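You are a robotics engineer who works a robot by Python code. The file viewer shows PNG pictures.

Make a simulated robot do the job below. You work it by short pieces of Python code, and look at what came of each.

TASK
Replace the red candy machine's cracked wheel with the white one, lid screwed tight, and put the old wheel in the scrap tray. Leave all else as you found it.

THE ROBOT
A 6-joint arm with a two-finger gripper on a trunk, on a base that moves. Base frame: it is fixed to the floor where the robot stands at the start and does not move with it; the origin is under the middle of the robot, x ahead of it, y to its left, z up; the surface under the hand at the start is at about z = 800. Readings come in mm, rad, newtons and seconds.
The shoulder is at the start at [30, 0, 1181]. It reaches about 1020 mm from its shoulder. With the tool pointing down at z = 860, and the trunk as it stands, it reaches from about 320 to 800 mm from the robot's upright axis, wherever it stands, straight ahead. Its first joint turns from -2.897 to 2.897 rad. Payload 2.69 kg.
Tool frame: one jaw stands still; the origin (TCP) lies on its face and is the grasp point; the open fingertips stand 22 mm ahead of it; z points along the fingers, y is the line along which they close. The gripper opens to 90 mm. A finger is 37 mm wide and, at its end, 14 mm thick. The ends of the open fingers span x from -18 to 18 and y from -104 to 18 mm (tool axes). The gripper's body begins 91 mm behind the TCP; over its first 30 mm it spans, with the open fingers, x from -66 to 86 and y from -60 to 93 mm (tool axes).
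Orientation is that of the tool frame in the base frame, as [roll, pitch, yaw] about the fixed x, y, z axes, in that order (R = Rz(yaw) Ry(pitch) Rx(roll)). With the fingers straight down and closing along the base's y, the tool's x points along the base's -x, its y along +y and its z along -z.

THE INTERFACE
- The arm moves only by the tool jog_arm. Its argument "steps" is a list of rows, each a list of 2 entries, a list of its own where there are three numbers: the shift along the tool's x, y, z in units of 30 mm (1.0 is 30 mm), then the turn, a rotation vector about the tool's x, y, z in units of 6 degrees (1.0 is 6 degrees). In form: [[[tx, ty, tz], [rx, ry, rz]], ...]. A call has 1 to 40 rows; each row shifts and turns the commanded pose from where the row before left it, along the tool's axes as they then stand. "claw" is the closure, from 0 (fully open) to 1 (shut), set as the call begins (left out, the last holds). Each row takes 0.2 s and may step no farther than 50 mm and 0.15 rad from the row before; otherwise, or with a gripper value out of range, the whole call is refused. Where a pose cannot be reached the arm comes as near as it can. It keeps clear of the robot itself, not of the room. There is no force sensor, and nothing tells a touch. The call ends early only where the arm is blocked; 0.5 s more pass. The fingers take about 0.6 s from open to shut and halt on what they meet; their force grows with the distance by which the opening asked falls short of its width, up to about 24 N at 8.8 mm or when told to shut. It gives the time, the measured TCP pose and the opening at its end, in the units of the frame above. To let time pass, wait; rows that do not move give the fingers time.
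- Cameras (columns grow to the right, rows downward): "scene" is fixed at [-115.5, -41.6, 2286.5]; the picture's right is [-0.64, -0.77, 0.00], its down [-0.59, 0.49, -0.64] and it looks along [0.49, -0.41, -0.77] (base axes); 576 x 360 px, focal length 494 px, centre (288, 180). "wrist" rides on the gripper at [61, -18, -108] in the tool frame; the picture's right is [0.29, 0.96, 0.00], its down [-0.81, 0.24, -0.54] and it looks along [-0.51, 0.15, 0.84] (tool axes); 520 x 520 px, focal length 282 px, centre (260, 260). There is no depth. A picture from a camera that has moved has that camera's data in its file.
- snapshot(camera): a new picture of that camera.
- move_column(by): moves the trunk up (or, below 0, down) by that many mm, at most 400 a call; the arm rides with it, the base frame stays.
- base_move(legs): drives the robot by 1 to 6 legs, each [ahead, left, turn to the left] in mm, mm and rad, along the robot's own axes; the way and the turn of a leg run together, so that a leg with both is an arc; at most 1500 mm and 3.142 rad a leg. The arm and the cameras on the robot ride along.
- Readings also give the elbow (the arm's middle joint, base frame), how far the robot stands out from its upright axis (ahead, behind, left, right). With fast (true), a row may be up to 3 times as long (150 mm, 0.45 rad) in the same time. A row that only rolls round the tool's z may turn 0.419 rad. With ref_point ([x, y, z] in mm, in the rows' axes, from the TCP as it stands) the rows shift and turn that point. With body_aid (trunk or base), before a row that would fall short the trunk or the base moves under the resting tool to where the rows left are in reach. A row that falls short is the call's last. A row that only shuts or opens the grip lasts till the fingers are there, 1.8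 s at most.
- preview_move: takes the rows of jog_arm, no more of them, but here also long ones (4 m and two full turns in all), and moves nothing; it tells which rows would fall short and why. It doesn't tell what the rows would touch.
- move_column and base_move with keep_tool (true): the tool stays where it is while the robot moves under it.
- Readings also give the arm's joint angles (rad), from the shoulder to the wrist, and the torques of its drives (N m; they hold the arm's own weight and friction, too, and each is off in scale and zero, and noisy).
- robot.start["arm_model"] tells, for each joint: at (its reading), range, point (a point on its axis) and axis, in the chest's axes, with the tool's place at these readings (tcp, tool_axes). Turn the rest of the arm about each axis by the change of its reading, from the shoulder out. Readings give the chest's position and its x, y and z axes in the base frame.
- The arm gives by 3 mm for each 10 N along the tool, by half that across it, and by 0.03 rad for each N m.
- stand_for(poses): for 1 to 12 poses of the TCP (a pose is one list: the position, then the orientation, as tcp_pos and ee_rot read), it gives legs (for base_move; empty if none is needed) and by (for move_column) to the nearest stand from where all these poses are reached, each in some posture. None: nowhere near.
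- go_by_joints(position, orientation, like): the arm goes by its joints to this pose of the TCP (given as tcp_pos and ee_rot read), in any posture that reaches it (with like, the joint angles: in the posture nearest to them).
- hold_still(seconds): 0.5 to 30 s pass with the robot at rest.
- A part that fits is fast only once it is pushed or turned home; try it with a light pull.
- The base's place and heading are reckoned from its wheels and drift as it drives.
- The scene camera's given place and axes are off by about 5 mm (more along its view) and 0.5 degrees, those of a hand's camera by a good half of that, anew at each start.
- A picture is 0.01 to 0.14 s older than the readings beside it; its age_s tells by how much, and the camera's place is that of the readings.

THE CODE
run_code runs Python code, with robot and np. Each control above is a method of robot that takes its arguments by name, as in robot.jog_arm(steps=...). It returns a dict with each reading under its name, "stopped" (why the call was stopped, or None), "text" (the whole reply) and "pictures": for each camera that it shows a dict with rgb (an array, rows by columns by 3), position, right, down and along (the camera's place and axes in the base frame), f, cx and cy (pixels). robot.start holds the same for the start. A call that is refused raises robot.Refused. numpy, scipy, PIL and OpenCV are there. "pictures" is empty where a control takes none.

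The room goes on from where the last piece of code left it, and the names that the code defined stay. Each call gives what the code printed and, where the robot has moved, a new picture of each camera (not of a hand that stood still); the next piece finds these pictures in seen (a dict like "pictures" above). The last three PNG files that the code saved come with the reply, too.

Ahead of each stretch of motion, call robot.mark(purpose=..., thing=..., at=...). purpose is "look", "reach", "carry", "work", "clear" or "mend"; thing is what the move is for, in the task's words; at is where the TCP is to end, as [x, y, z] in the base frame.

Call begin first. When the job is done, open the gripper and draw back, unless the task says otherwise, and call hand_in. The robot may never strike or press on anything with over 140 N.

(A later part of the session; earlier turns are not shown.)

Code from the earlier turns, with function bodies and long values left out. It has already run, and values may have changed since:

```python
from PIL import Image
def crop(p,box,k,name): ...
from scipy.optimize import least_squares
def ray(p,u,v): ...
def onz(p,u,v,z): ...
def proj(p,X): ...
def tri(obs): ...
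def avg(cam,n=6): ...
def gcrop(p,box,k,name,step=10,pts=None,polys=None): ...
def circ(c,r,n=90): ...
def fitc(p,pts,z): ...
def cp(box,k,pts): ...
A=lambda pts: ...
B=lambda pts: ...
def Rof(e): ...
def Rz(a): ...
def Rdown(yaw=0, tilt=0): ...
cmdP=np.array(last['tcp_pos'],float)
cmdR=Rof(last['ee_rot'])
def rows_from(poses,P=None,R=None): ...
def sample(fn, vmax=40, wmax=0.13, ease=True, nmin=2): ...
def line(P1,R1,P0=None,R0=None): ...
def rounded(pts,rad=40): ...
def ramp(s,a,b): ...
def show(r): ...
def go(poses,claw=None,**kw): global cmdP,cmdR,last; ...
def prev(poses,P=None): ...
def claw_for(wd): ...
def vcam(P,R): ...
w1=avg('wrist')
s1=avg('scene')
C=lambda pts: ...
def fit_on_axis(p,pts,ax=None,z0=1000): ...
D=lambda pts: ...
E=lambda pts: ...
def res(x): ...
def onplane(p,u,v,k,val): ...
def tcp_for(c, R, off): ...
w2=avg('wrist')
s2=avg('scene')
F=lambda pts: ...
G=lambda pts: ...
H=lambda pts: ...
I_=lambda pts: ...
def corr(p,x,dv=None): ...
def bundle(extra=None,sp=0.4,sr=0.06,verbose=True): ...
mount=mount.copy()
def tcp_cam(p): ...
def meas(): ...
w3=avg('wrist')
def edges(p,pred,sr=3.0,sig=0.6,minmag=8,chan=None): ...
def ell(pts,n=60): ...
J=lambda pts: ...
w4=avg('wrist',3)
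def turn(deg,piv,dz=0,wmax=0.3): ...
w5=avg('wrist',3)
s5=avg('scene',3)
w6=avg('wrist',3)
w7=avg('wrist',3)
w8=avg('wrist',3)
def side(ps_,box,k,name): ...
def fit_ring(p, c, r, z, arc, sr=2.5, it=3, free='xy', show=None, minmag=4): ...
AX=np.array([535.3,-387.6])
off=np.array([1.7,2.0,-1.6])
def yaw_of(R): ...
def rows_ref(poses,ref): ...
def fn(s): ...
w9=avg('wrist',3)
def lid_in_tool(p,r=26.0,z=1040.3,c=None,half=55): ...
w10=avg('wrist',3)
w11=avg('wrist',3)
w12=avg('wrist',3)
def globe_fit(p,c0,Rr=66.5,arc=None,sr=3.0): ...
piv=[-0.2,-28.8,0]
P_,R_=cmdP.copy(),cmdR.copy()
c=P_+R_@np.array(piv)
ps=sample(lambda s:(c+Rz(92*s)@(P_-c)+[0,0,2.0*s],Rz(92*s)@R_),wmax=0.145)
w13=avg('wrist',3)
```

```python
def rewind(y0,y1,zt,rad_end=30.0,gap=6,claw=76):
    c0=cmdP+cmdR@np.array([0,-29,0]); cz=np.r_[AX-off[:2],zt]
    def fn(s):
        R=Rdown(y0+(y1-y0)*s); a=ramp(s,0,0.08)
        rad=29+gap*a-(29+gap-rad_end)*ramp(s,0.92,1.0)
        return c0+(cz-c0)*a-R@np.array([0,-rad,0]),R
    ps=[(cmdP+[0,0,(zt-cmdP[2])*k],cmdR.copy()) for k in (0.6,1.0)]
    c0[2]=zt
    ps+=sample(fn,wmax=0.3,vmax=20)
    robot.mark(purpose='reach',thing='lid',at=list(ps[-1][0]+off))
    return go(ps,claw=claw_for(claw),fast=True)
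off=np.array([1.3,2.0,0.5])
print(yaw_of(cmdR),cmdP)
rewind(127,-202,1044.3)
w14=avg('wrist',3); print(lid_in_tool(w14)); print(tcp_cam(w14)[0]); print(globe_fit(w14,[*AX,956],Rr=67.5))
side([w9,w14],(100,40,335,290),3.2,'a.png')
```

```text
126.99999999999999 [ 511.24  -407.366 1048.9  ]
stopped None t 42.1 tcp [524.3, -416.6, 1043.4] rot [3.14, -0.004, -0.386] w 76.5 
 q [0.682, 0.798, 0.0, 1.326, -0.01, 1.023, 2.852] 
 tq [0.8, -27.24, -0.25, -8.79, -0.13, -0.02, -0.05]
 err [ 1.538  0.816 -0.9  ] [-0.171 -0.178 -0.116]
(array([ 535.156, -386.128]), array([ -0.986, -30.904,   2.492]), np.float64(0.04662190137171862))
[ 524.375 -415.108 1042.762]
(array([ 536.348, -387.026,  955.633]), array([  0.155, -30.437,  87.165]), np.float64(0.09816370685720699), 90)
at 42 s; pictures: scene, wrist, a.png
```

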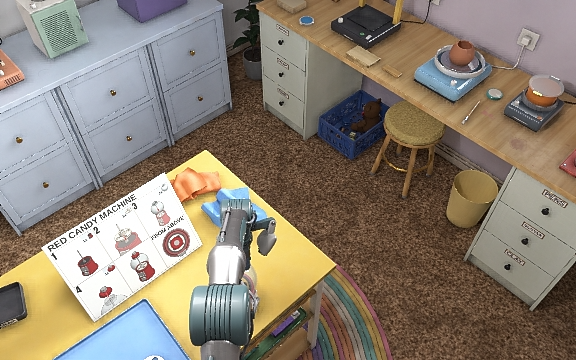

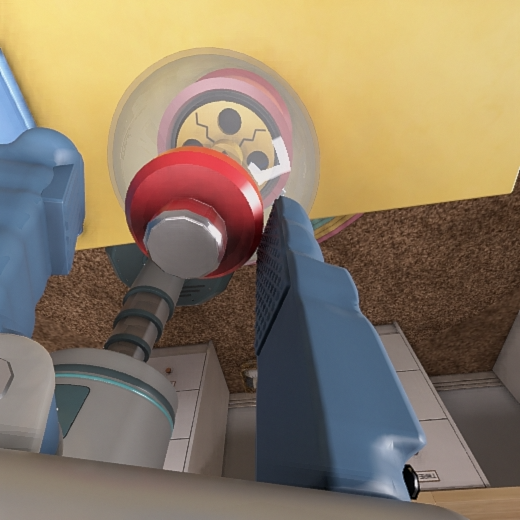

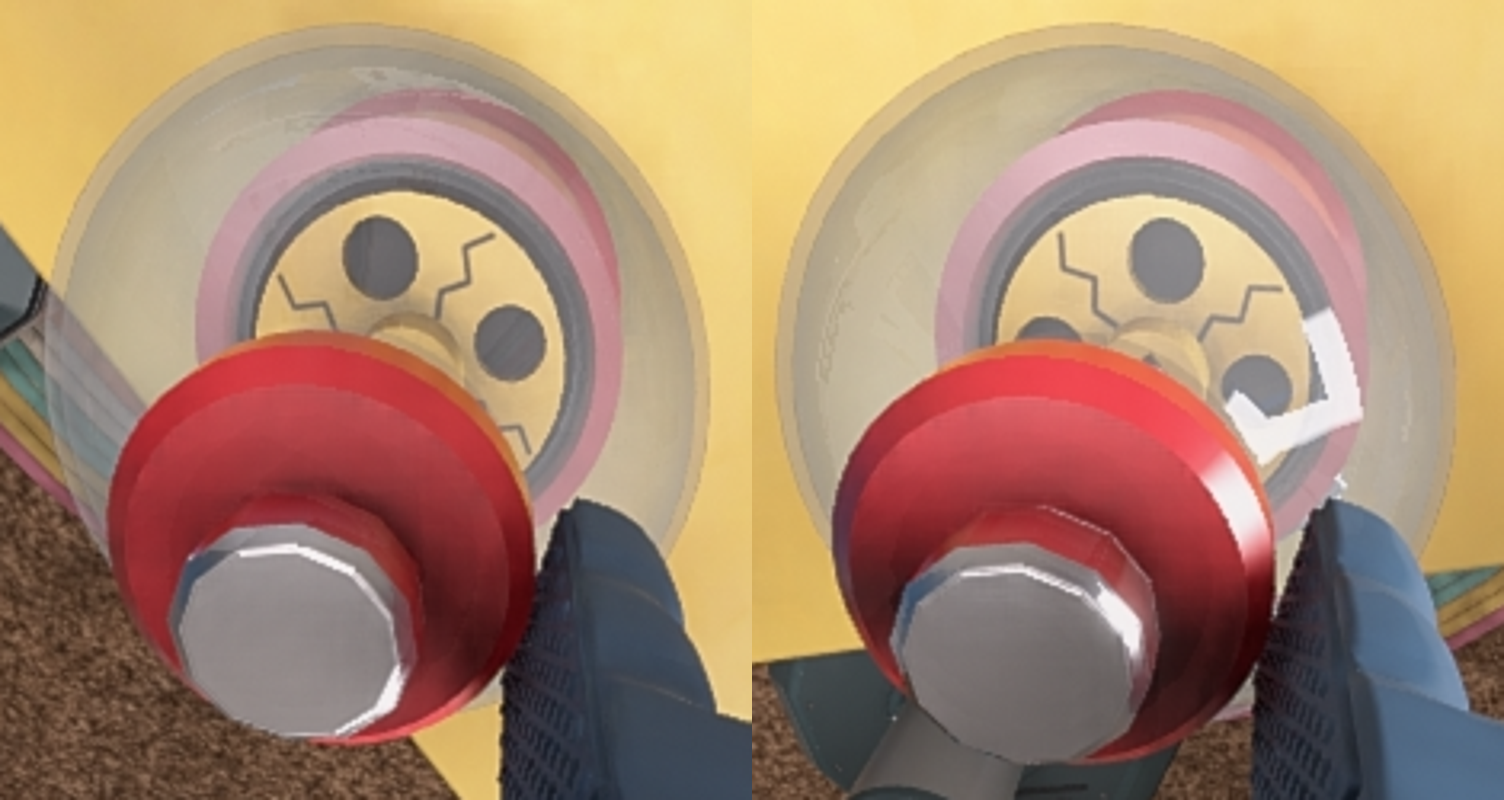

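```python
robot.mark(purpose='work',thing='lid',at=list(cmdP+off))
Pn=cmdP+cmdR@np.array([-0.6,-1.9,-1.0])
go([(Pn,cmdR.copy())]*4,claw=1.0)
w15=avg('wrist',2); a=lid_in_tool(w15); print(a, globe_fit(w15,[*AX,956],Rr=67.5)[1])
piv=[-0.2,-28.8,0]
P_,R_=cmdP.copy(),cmdR.copy(); c=P_+R_@np.array(piv)
ps=sample(lambda s:(c+Rz(165*s)@(P_-c)+[0,0,3.0*s],Rz(165*s)@R_),wmax=0.145)
go(ps)
w16=avg('wrist',3); print(lid_in_tool(w16)); print(tcp_cam(w16)[0]); print(globe_fit(w16,[*AX,956],Rr=67.5))
side([w15,w16],(100,40,335,290),3.2,'a.png')
```

```text
stopped None t 43.2 tcp [524.9, -414.7, 1044.5] rot [-3.138, 0.002, -0.386] w 58.5 
 q [0.679, 0.799, 0.0, 1.321, -0.01, 1.033, 2.855] 
 tq [1.26, -26.76, 0.47, -8.67, -0.59, 0.16, 0.0]
 err [ 1.983  0.729 -0.8  ] [ 0.234  0.029 -0.116]
(array([ 533.677, -387.531]), array([ -0.905, -28.993,   5.137]), np.float64(0.06956661383603446)) [  1.055 -28.282  88.129]
stopped None t 47.9 tcp [552.3, -364.0, 1044.4] rot [-3.14, 0.002, 2.495] w 58.5 
 q [0.592, 0.775, 0.0, 1.365, -0.012, 1.009, 0.061] 
 tq [2.38, -30.08, 0.28, -9.64, -0.58, 0.38, 0.06]
 err [ 1.607  1.53  -3.9  ] [-0.142 -0.037 -0.047]
(array([ 536.262, -386.689]), array([ -0.324, -28.714,   2.901]), np.float64(0.03603570974065207))
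[ 553.271 -363.546 1043.15 ]
(array([ 536.008, -386.367,  955.095]), array([  0.461, -28.465,  88.103]), np.float64(0.11814604812948915), 89)
at 48 s; pictures: scene, wrist, a.png
```

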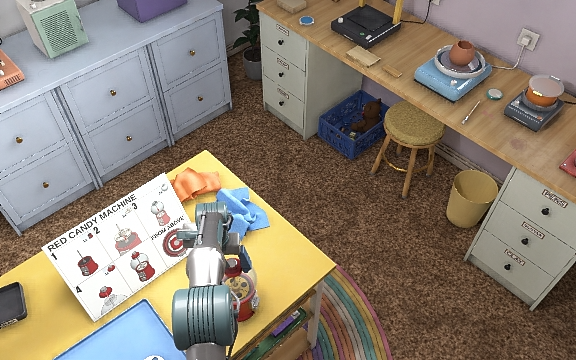

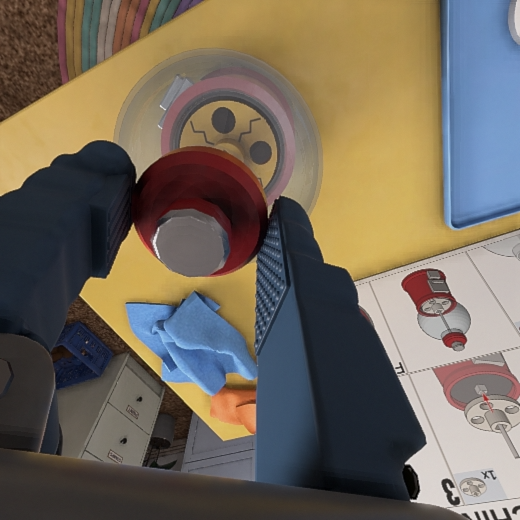

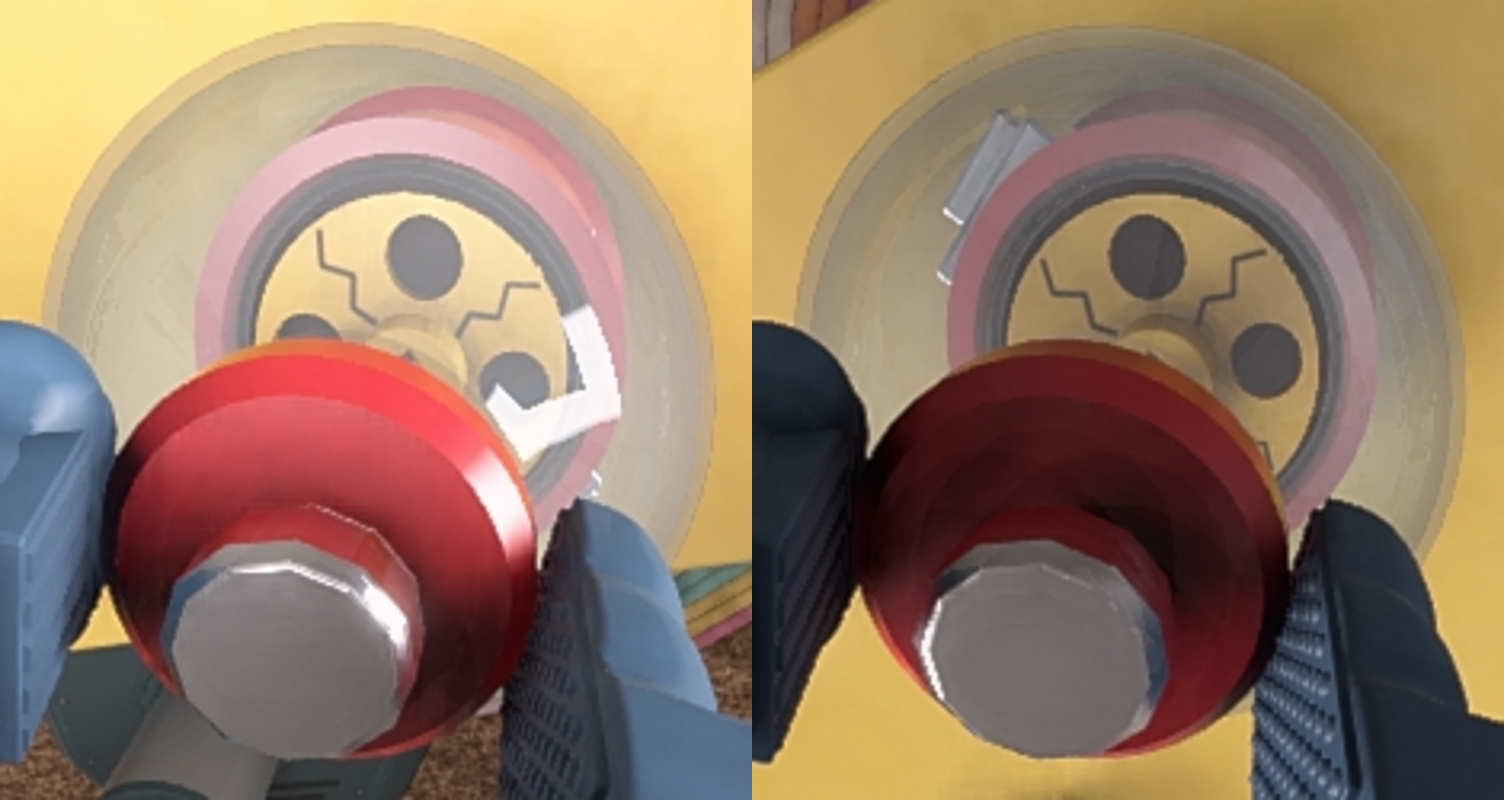

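```python
for nm,p,ang in (('w2',w2,0),('w3',w3,0),('w4',w4,0),('w5',w5,45),('w6',w6,185),('w7',w7,323),('w8',w8,323),('w9',w9,323),('w10',w10,323),('w11',w11,413),('w12',w12,493),('w13',w13,585),('w14',w14,585),('w15',w15,585),('w16',w16,750)):
    cc=corr(p,mount); d=cc['position'][:2]-AX; az=np.degrees(np.arctan2(d[1],d[0]))
    a=fit_ring(cc,AX,26.0,1040.3,(az-50,az+50),sr=3.5)
    hw=(-65,65) if nm in('w4','w5','w6','w7','w8') else (-100,100)
    a=fit_ring(cc,a[0],26.0,1040.3,(az+hw[0],az+hw[1]),sr=1.5,free='xyz')
    b=fit_ring(cc,AX,40.7,909.9,(az-85,az+85),sr=2.5)
    g=globe_fit(p,[*AX,956],Rr=67.5)
    print(nm,ang,'lid',a[0],round(a[2],2),round(a[3],3),'globe z',round(g[0][2],2),round(g[2],2),'diff',round(a[2]-g[0][2],2))
gcrop(w12,(40,260,270,480),4.5,'a.png',step=0)
Image.fromarray(np.rot90(np.array(Image.open('a.png')),2)).save('a.png')
gcrop(w16,(340,240,520,510),4,'b.png',step=0)
Image.fromarray(np.rot90(np.array(Image.open('b.png')),2)).save('b.png')
gcrop(w6,(350,290,520,510),5,'c.png',step=0)
Image.fromarray(np.rot90(np.array(Image.open('c.png')),2)).save('c.png')
```

```text
w2 0 lid [ 535.645 -387.363] 1039.72 0.053 globe z 956.4 0.08 diff 83.33
w3 0 lid [ 535.042 -388.246] 1037.88 0.071 globe z 955.93 0.07 diff 81.95
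w4 0 lid [ 534.514 -387.395] 1039.34 0.057 globe z 955.8 0.06 diff 83.54
w5 45 lid [ 534.762 -388.133] 1039.7 0.047 globe z 956.71 0.06 diff 83.0
w6 185 lid [ 535.321 -387.27 ] 1040.61 0.037 globe z 956.9 0.08 diff 83.71
w7 323 lid [ 536.775 -387.708] 1045.22 0.067 globe z 956.8 0.08 diff 88.42
w8 323 lid [ 534.322 -387.887] 1040.95 0.039 globe z 955.78 0.07 diff 85.17
w9 323 lid [ 535.665 -386.971] 1041.08 0.043 globe z 955.83 0.06 diff 85.25
w10 323 lid [ 537.195 -387.142] 1041.67 0.045 globe z 960.49 0.19 diff 81.18
w11 413 lid [ 534.679 -386.143] 1041.3 0.044 globe z 956.07 0.09 diff 85.23
w12 493 lid [ 534.122 -386.735] 1042.26 0.051 globe z 956.55 0.11 diff 85.71
w13 585 lid [ 536.021 -387.734] 1042.4 0.044 globe z 955.83 0.07 diff 86.58
w14 585 lid [ 535.54  -386.537] 1042.33 0.048 globe z 955.63 0.1 diff 86.69
w15 585 lid [ 534.378 -388.088] 1043.6 0.043 globe z 957.3 0.08 diff 86.3
w16 750 lid [ 536.068 -386.456] 1041.4 0.041 globe z 955.09 0.12 diff 86.3
at 48 s; pictures: a.png, b.png, c.png
```

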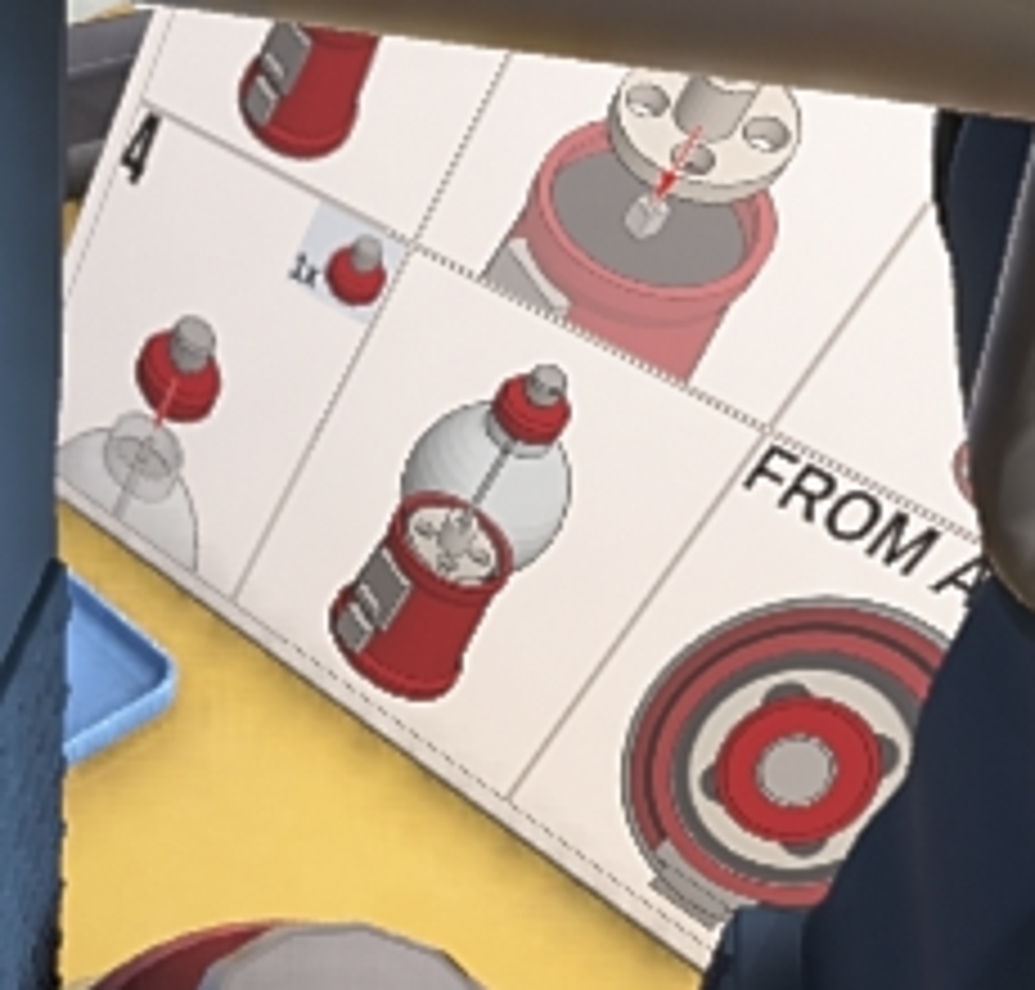

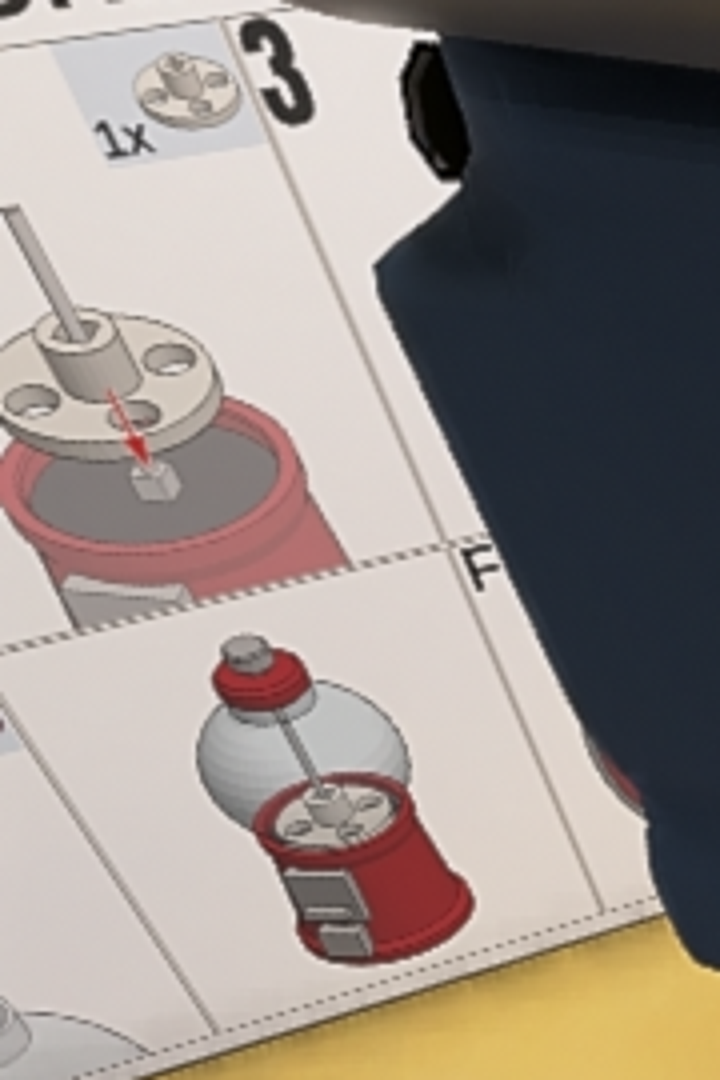

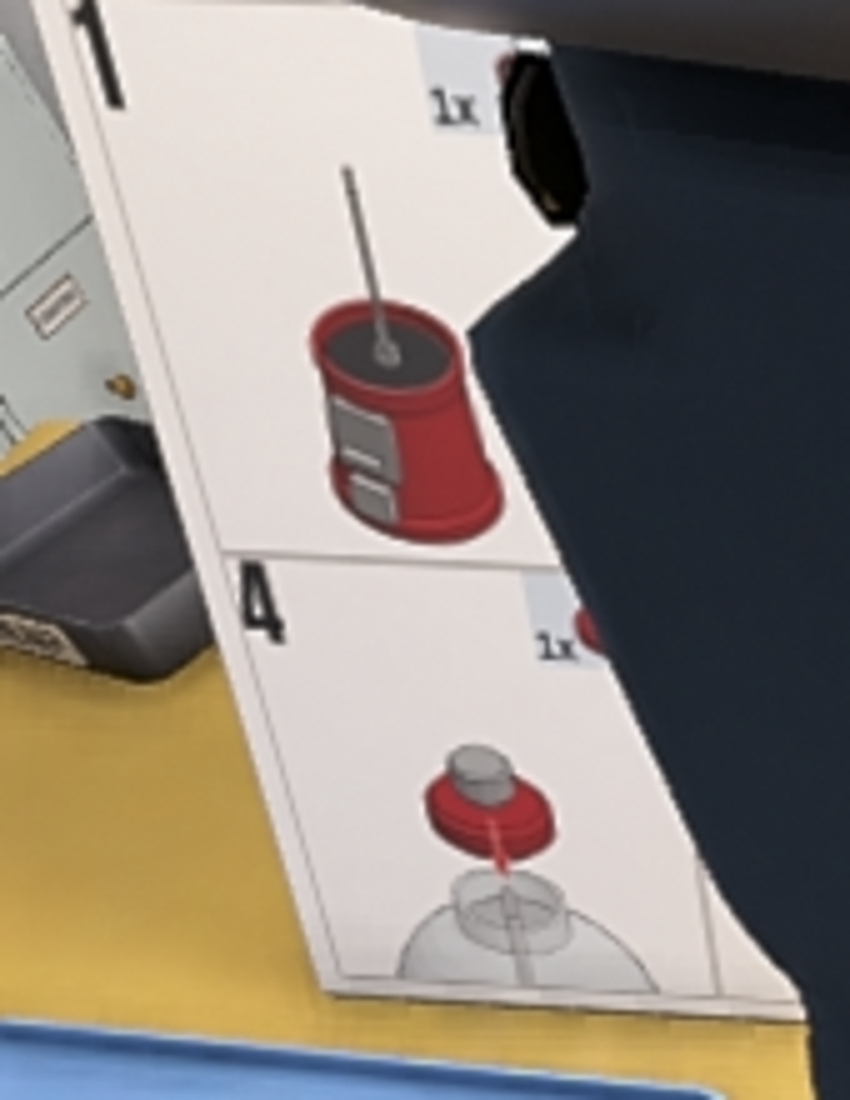

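```python
P_,R_=cmdP.copy(),cmdR.copy(); c=P_+R_@np.array([-0.3,-28.8,0])
ps=sample(lambda s:(c+Rz(70*s)@(P_-c)+[0,0,3.0*s],Rz(70*s)@R_),wmax=0.145)
go(ps)
def lidstate(p):
    cc=corr(p,mount); d=cc['position'][:2]-AX; az=np.degrees(np.arctan2(d[1],d[0])); Pt,Rt=tcp_cam(p)
    z0=Pt[2]-2.0
    a=fit_ring(cc,(Pt+Rt@[0,-28.8,2])[:2],26.0,z0,(az-50,az+50),sr=3.5)
    a=fit_ring(cc,a[0],26.0,z0,(az-100,az+100),sr=1.5,free='xyz')
    g=globe_fit(p,[*AX,956],Rr=67.5)
    print('lid',a[0],round(a[2],2),round(a[3],3),'in tool',Rt.T@(np.r_[a[0],a[2]]-Pt),'globe',g[0],round(g[2],2),'diff',round(a[2]-g[0][2],2))
w17=avg('wrist',4); lidstate(w16); lidstate(w17)
side([w16,w17],(100,40,335,290),3.2,'a.png')
```

```text
stopped None t 50.4 tcp [519.6, -364.5, 1045.6] rot [3.134, -0.005, -2.564] w 58.5 
 q [0.621, 0.714, 0.0, 1.48, -0.012, 0.965, -1.192] 
 tq [2.29, -31.21, 0.6, -11.39, -0.97, -0.19, 0.02]
 err [ 1.937  0.221 -5.7  ] [0.208 0.477 0.093]
lid [ 536.066 -386.452] 1041.41 0.043 in tool [ -0.031 -28.644   1.792] globe [ 536.008 -386.367  955.095] 0.12 diff 86.31
lid [ 535.344 -387.841] 1043.42 0.045 in tool [ -0.002 -28.619   2.05 ] globe [ 535.212 -388.231  956.666] 0.13 diff 86.76
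at 50 s; pictures: scene, wrist, a.png
```

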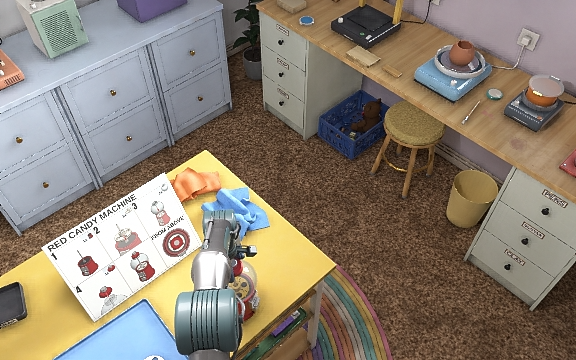

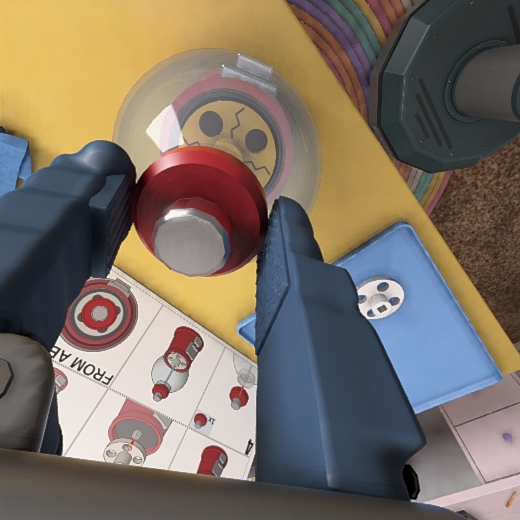

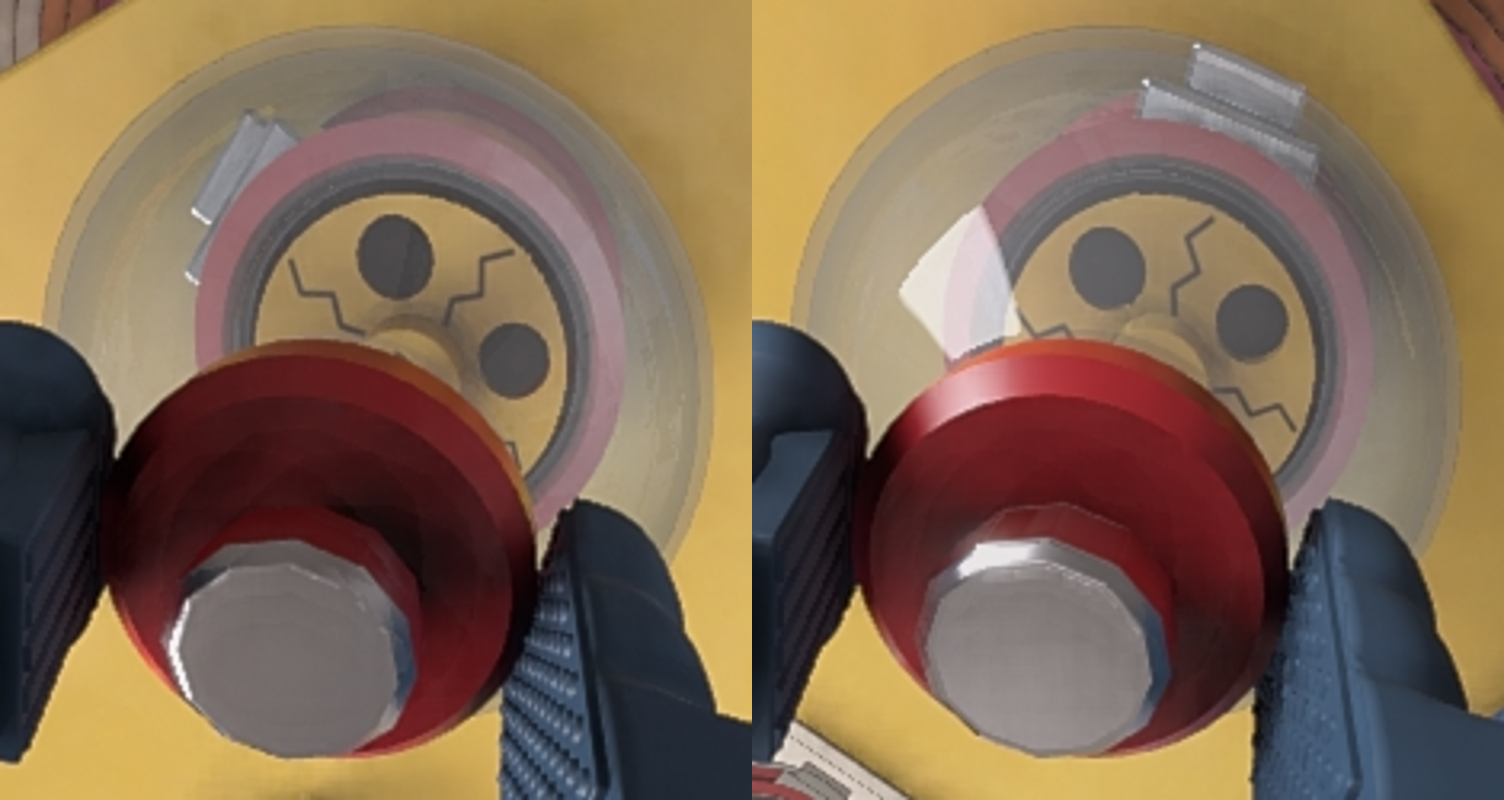

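```python
go(turn(94,[-0.3,-28.8,0],dz=0.4,wmax=0.145))
w18=avg('wrist',4); lidstate(w18)
side([w13,w18],(100,40,335,290),3.2,'a.png')
```

```text
stopped None t 53.2 tcp [511.4, -406.5, 1046.1] rot [3.133, 0.008, -0.928] w 58.5 
 q [0.679, 0.756, 0.0, 1.395, -0.019, 1.007, -2.883] 
 tq [2.46, -34.1, 0.08, -12.62, -0.85, -0.08, -0.05]
 err [ 0.62  -0.217 -5.6  ] [ 0.071  0.669 -0.169]
lid [ 534.832 -387.334] 1043.2 0.04 in tool [ -0.062 -28.675   2.232] globe [ 535.405 -387.839  955.703] 0.08 diff 87.5
at 53 s; pictures: scene, wrist, a.png
```

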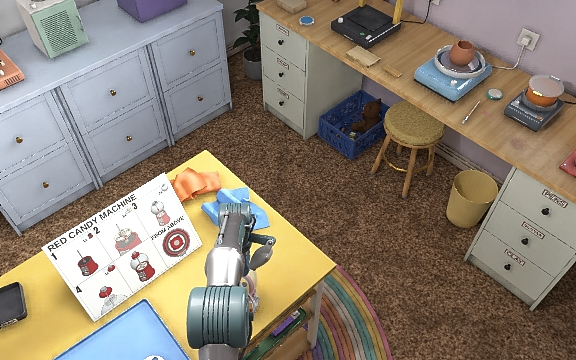

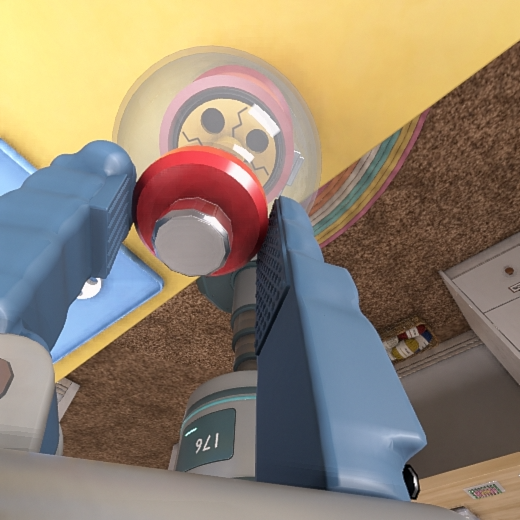

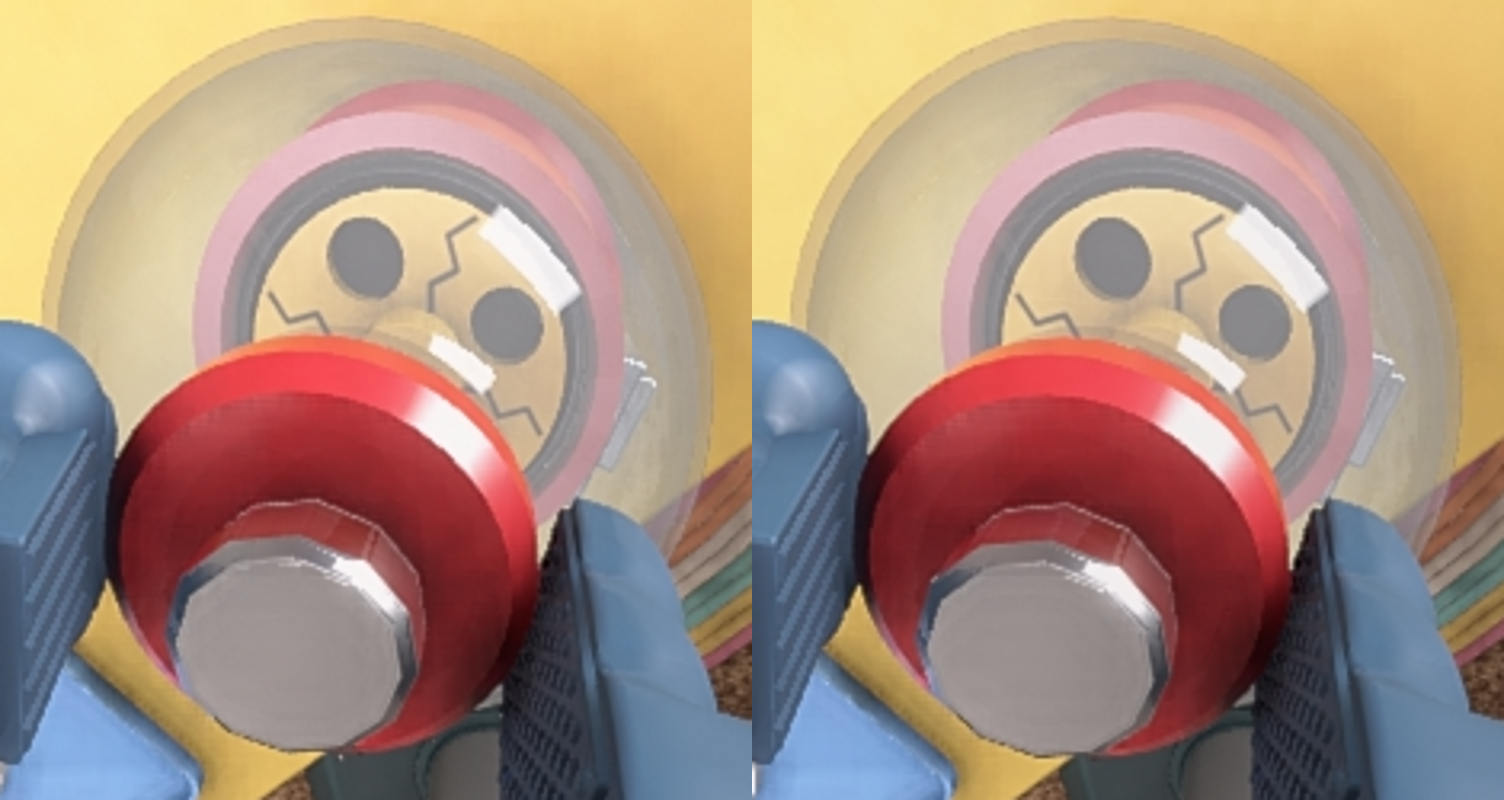

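```python
off=np.array([1.7,1.0,-0.8])
rewind(127,-202,1046.3,rad_end=29.3,claw=72)
w19=avg('wrist',2); a=lid_in_tool(w19,z=1043.3); print(a)
robot.mark(purpose='work',thing='lid',at=list(cmdP+off))
d=np.array([a[1][0]*0.8,a[1][1]+28.8,0]); print(d)
assert np.linalg.norm(d)<3
go([(cmdP+cmdR@d,cmdR.copy())]*4,claw=1.0)
P_,R_=cmdP.copy(),cmdR.copy(); c=P_+R_@np.array([-0.2,-28.7,0])
ps=sample(lambda s:(c+Rz(190*s)@(P_-c)+[0,0,4.5*ramp(s,0,0.5)],Rz(190*s)@R_),wmax=0.2)
go(ps,fast=True)
w20=avg('wrist',4); lidstate(w20)
side([w19,w20],(100,40,335,290),3.2,'a.png')
```

```text
stopped None t 58.1 tcp [522.8, -416.0, 1044.8] rot [-3.14, 0.002, -0.393] w 72.5 
 q [0.681, 0.796, 0.0, 1.326, -0.01, 1.03, 2.859] 
 tq [0.59, -27.57, 0.44, -8.9, -0.19, 0.01, 0.01]
 err [ 0.176 -0.234 -1.5  ] [ 0.128  0.071 -0.517]
(array([ 535.162, -386.379]), array([  0.197, -29.464,   1.694]), np.float64(0.04702777907531086))
[ 0.158 -0.664  0.   ]
stopped None t 59.5 tcp [523.4, -416.2, 1043.9] rot [-3.14, 0.002, -0.388] w 58.1 
 q [0.679, 0.798, 0.0, 1.323, -0.01, 1.033, 2.857] 
 tq [1.16, -26.59, -0.71, -9.93, -0.38, -0.61, -0.01]
 err [ 0.381 -0.99  -2.4  ] [ 0.128  0.072 -0.231]
stopped None t 63.7 tcp [541.1, -358.9, 1045.5] rot [-3.139, 0.0, 2.935] w 58.1 
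 q [0.595, 0.745, 0.0, 1.421, -0.01, 0.984, -0.384] 
 tq [3.3, -31.58, -0.33, -11.14, -1.1, 0.22, 0.01]
 err [ 1.744  1.511 -5.3  ] [-0.145  0.031  0.163]
lid [ 534.101 -387.009] 1043.2 0.036 in tool [  0.45  -28.677   1.33 ] globe [ 533.717 -386.888  955.819] 0.09 diff 87.38
at 64 s; pictures: scene, wrist, a.png
```

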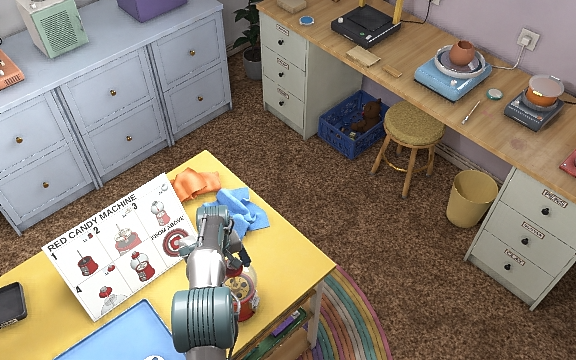

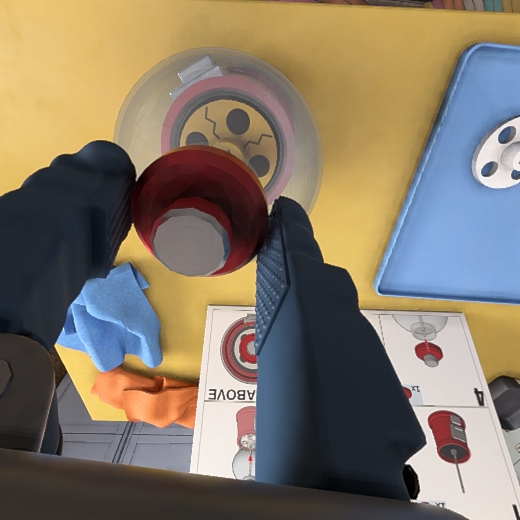

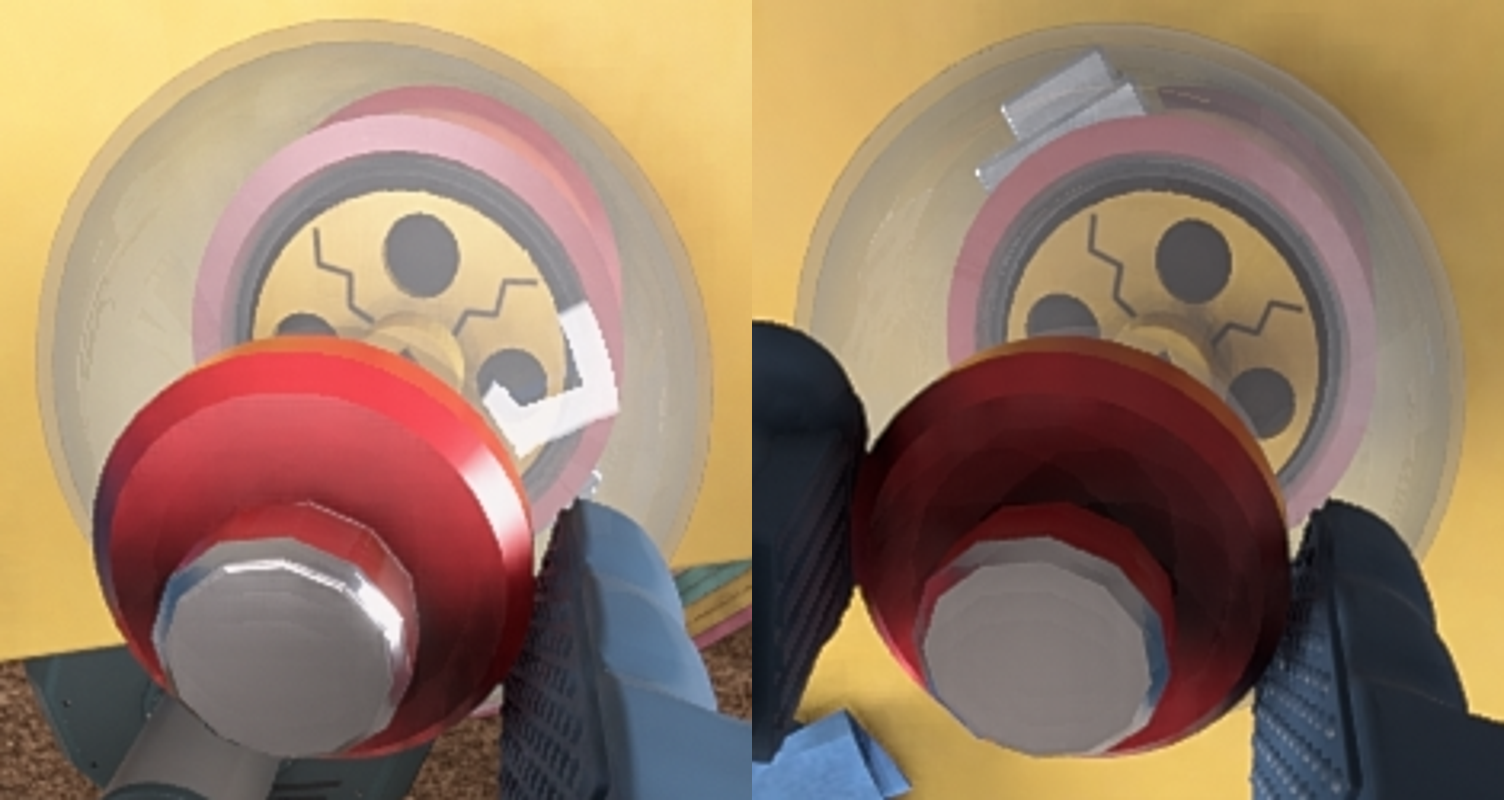

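```python
lidstate(w19)
go(turn(139,[0.2,-28.7,0],dz=0.5,wmax=0.2),fast=True)
w21=avg('wrist',4); lidstate(w21)
side([w18,w21],(100,40,335,290),3.2,'a.png')
```

```text
lid [ 535.267 -386.474] 1043.81 0.057 in tool [  0.329 -29.419   1.183] globe [ 535.852 -386.811  956.626] 0.06 diff 87.18
stopped None t 66.9 tcp [510.6, -405.0, 1045.3] rot [3.138, -0.002, -0.921] w 58.1 
 q [0.679, 0.754, 0.0, 1.401, -0.016, 0.997, -2.887] 
 tq [1.64, -32.21, -0.33, -12.43, -0.35, -0.53, 0.06]
 err [ 0.448  0.554 -6.   ] [-0.216  0.095  0.23 ]
lid [ 535.305 -386.042] 1043.36 0.047 in tool [  0.427 -28.705   1.473] globe [ 535.842 -386.692  954.807] 0.06 diff 88.55
at 67 s; pictures: scene, wrist, a.png
```

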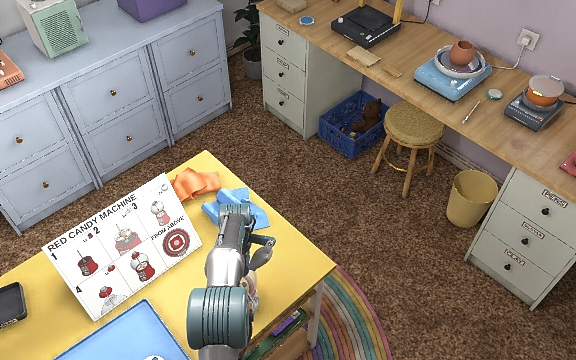

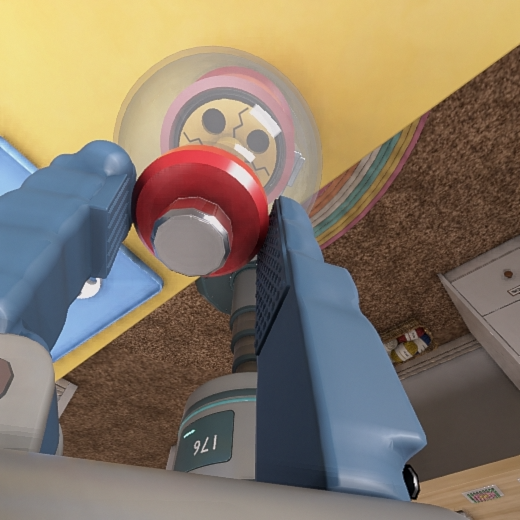

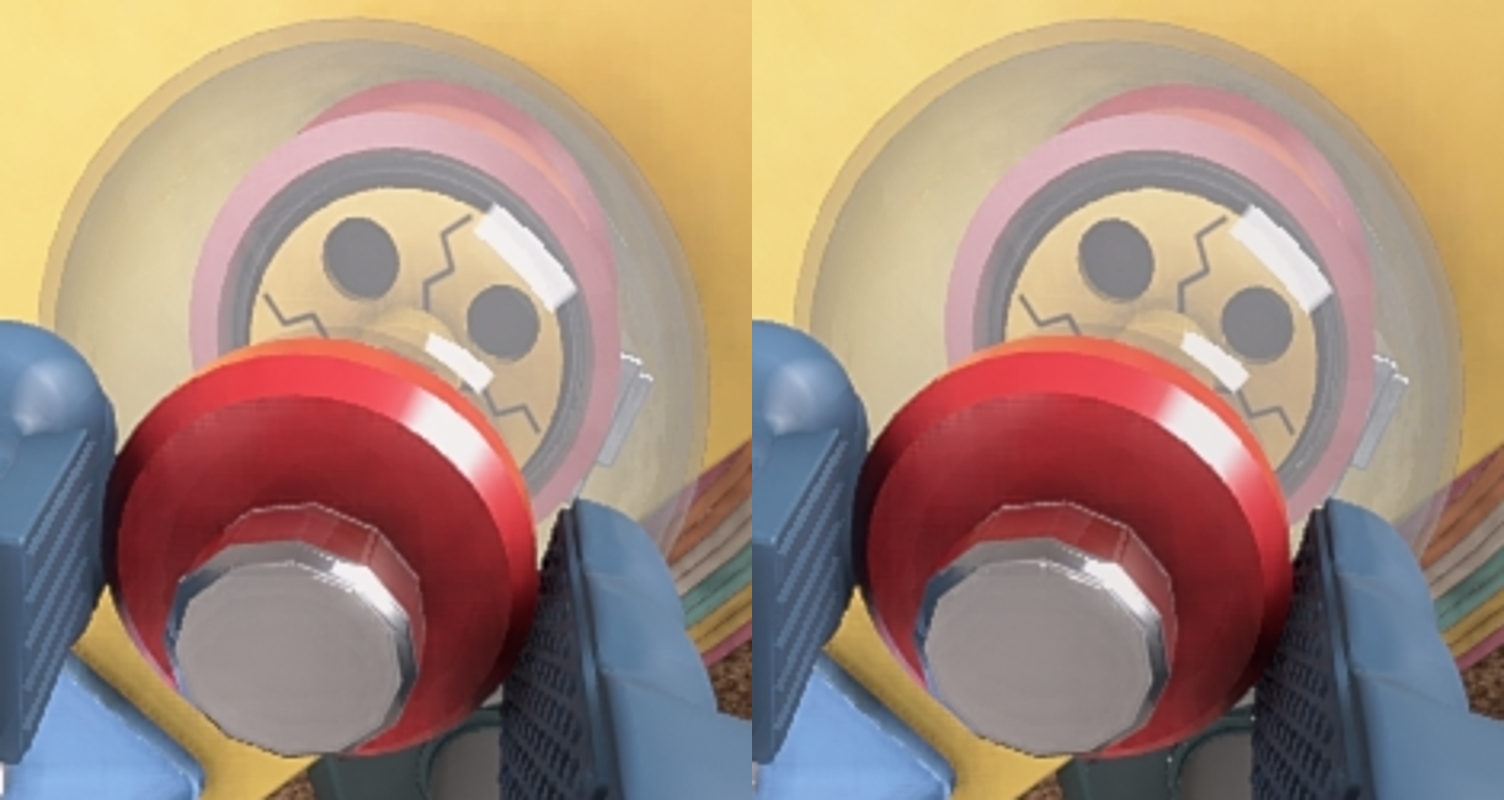

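```python
def stroke_out(zt,zl,deg=329):
    rewind(127,-202,zt,rad_end=29.0,claw=72)
    p=avg('wrist',2); a=lid_in_tool(p,z=zl); print(a)
    robot.mark(purpose='work',thing='lid',at=list(cmdP+off))
    d=np.array([a[1][0]*0.8,a[1][1]+28.8,0]); assert np.linalg.norm(d)<3
    Pn=cmdP+cmdR@d; R_=cmdR.copy(); c=Pn+R_@np.array([0,-28.7,0])
    ps=[(Pn,R_)]*4+sample(lambda s:(c+Rz(deg*s)@(Pn-c)+[0,0,4.0*ramp(s,0,0.3)+1.0*s],Rz(deg*s)@R_),wmax=0.22)
    go(ps,claw=1.0,fast=True)
    p=avg('wrist',4); lidstate(p); return p
off=np.array([1.0,0.6,-1.4])
w22=stroke_out(1047.5,1044.3,deg=200)
side([w20,w22],(100,40,335,290),3.2,'a.png')
```

```text
stopped None t 72.0 tcp [523.1, -415.7, 1046.9] rot [-3.139, 0.004, -0.39] w 72.7 
 q [0.679, 0.796, 0.0, 1.321, -0.01, 1.037, 2.859] 
 tq [-0.45, -27.42, 0.46, -8.37, -0.01, 0.05, -0.04]
 err [-0.336 -0.612 -0.6  ] [ 0.224  0.156 -0.346]
(array([ 534.925, -387.643]), array([ -0.761, -29.199,   2.416]), np.float64(0.033158481519866))
stopped None t 77.1 tcp [536.9, -359.4, 1050.5] rot [3.139, 0.0, 3.106] w 58.5 
 q [0.599, 0.733, 0.0, 1.431, -0.009, 0.988, -0.557] 
 tq [1.26, -26.47, -0.02, -9.56, -0.38, -0.44, -0.08]
 err [ 2.125 -0.202 -2.   ] [ 0.148 -0.005 -0.039]
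lid [ 534.855 -387.033] 1047.41 0.039 in tool [ -0.473 -28.7     1.895] globe [ 533.805 -386.516  955.678] 0.08 diff 91.73
at 77 s; pictures: scene, wrist, a.png
```

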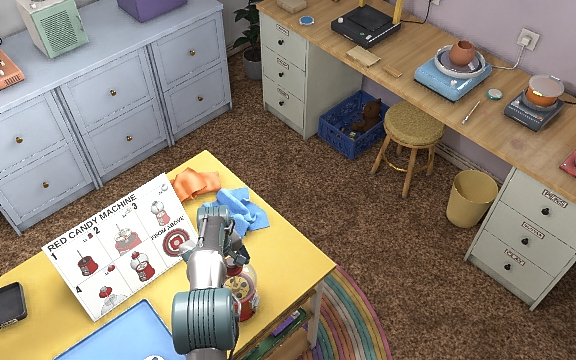

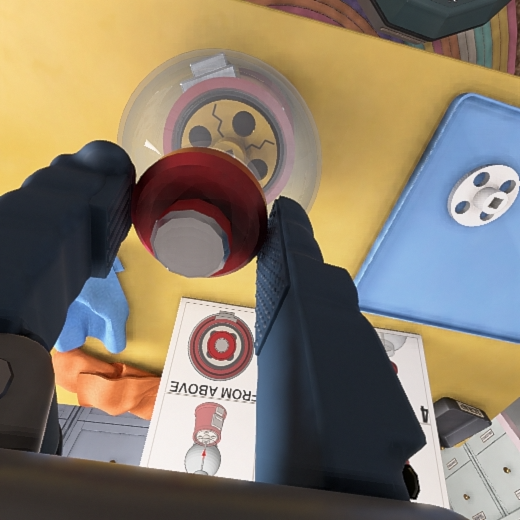

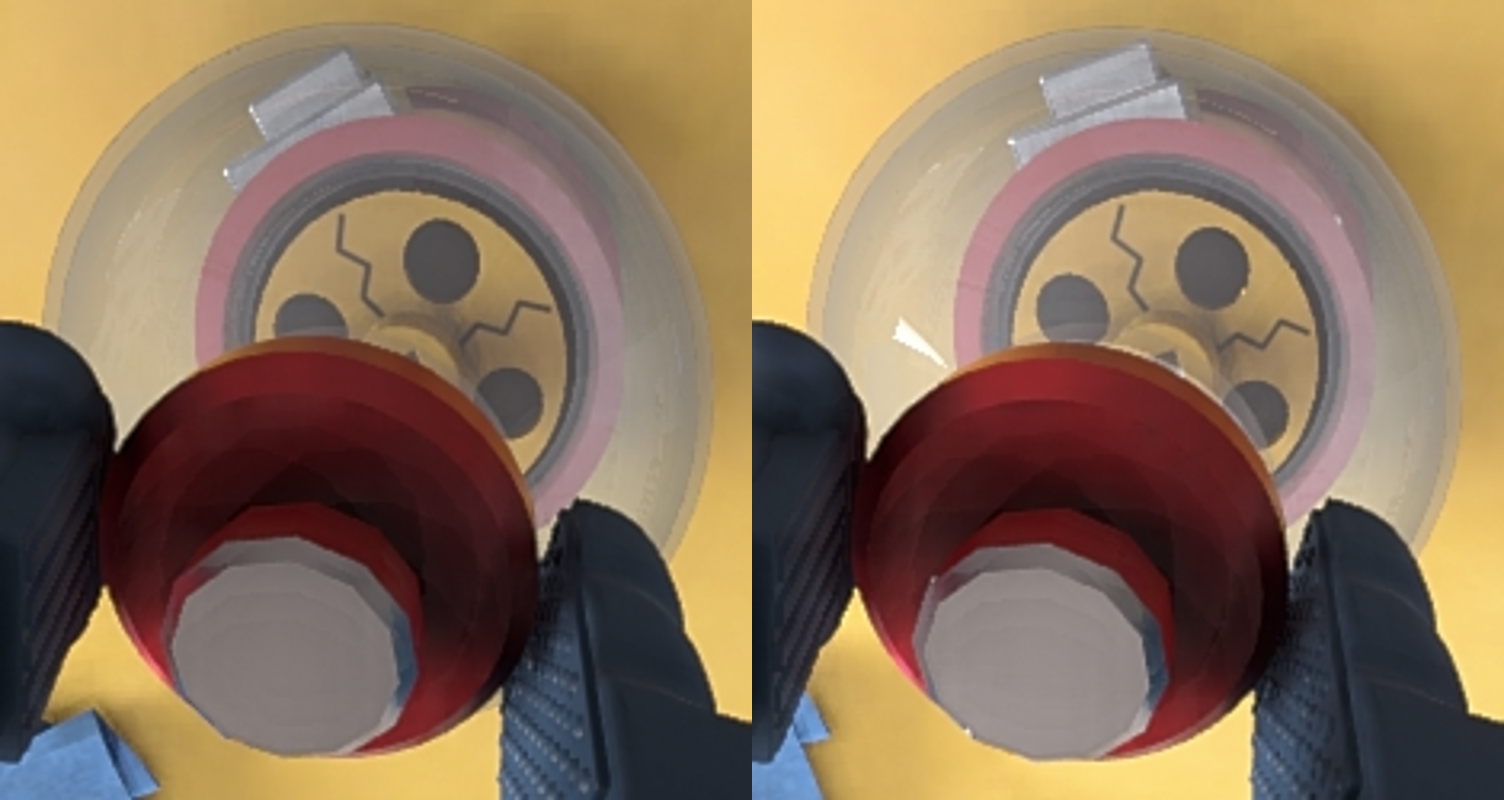

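```python
s22=avg('scene',4)
def toolbox(P,R):
    out=[]
    for z in (-91,-121):
        out.append(np.array([P+R@[x,y,z] for x,y in ((-66,-60),(86,-60),(86,93),(-66,93),(-66,-60))]))
    out.append(np.array([P,P+R@[0,0,-250]])); return out
ims=[]
for p,wv in ((s1,w1),(s2,w2),(s5,w5),(s22,w22)):
    P_,R_=tcp_cam(wv)
    gcrop(p,(160,175,290,325),4,'t.png',polys=[proj(p,q) for q in toolbox(P_,R_)]); ims.append(np.array(Image.open('t.png')))
Image.fromarray(np.vstack([np.hstack(ims[:2]),np.hstack(ims[2:])])).save('a.png')
gcrop(w22,(340,80,520,350),4,'b.png')
gcrop(w1,(350,70,520,320),4,'c.png')
import os; os.remove('t.png')
```

```text
at 77 s; pictures: a.png, b.png, c.png
```

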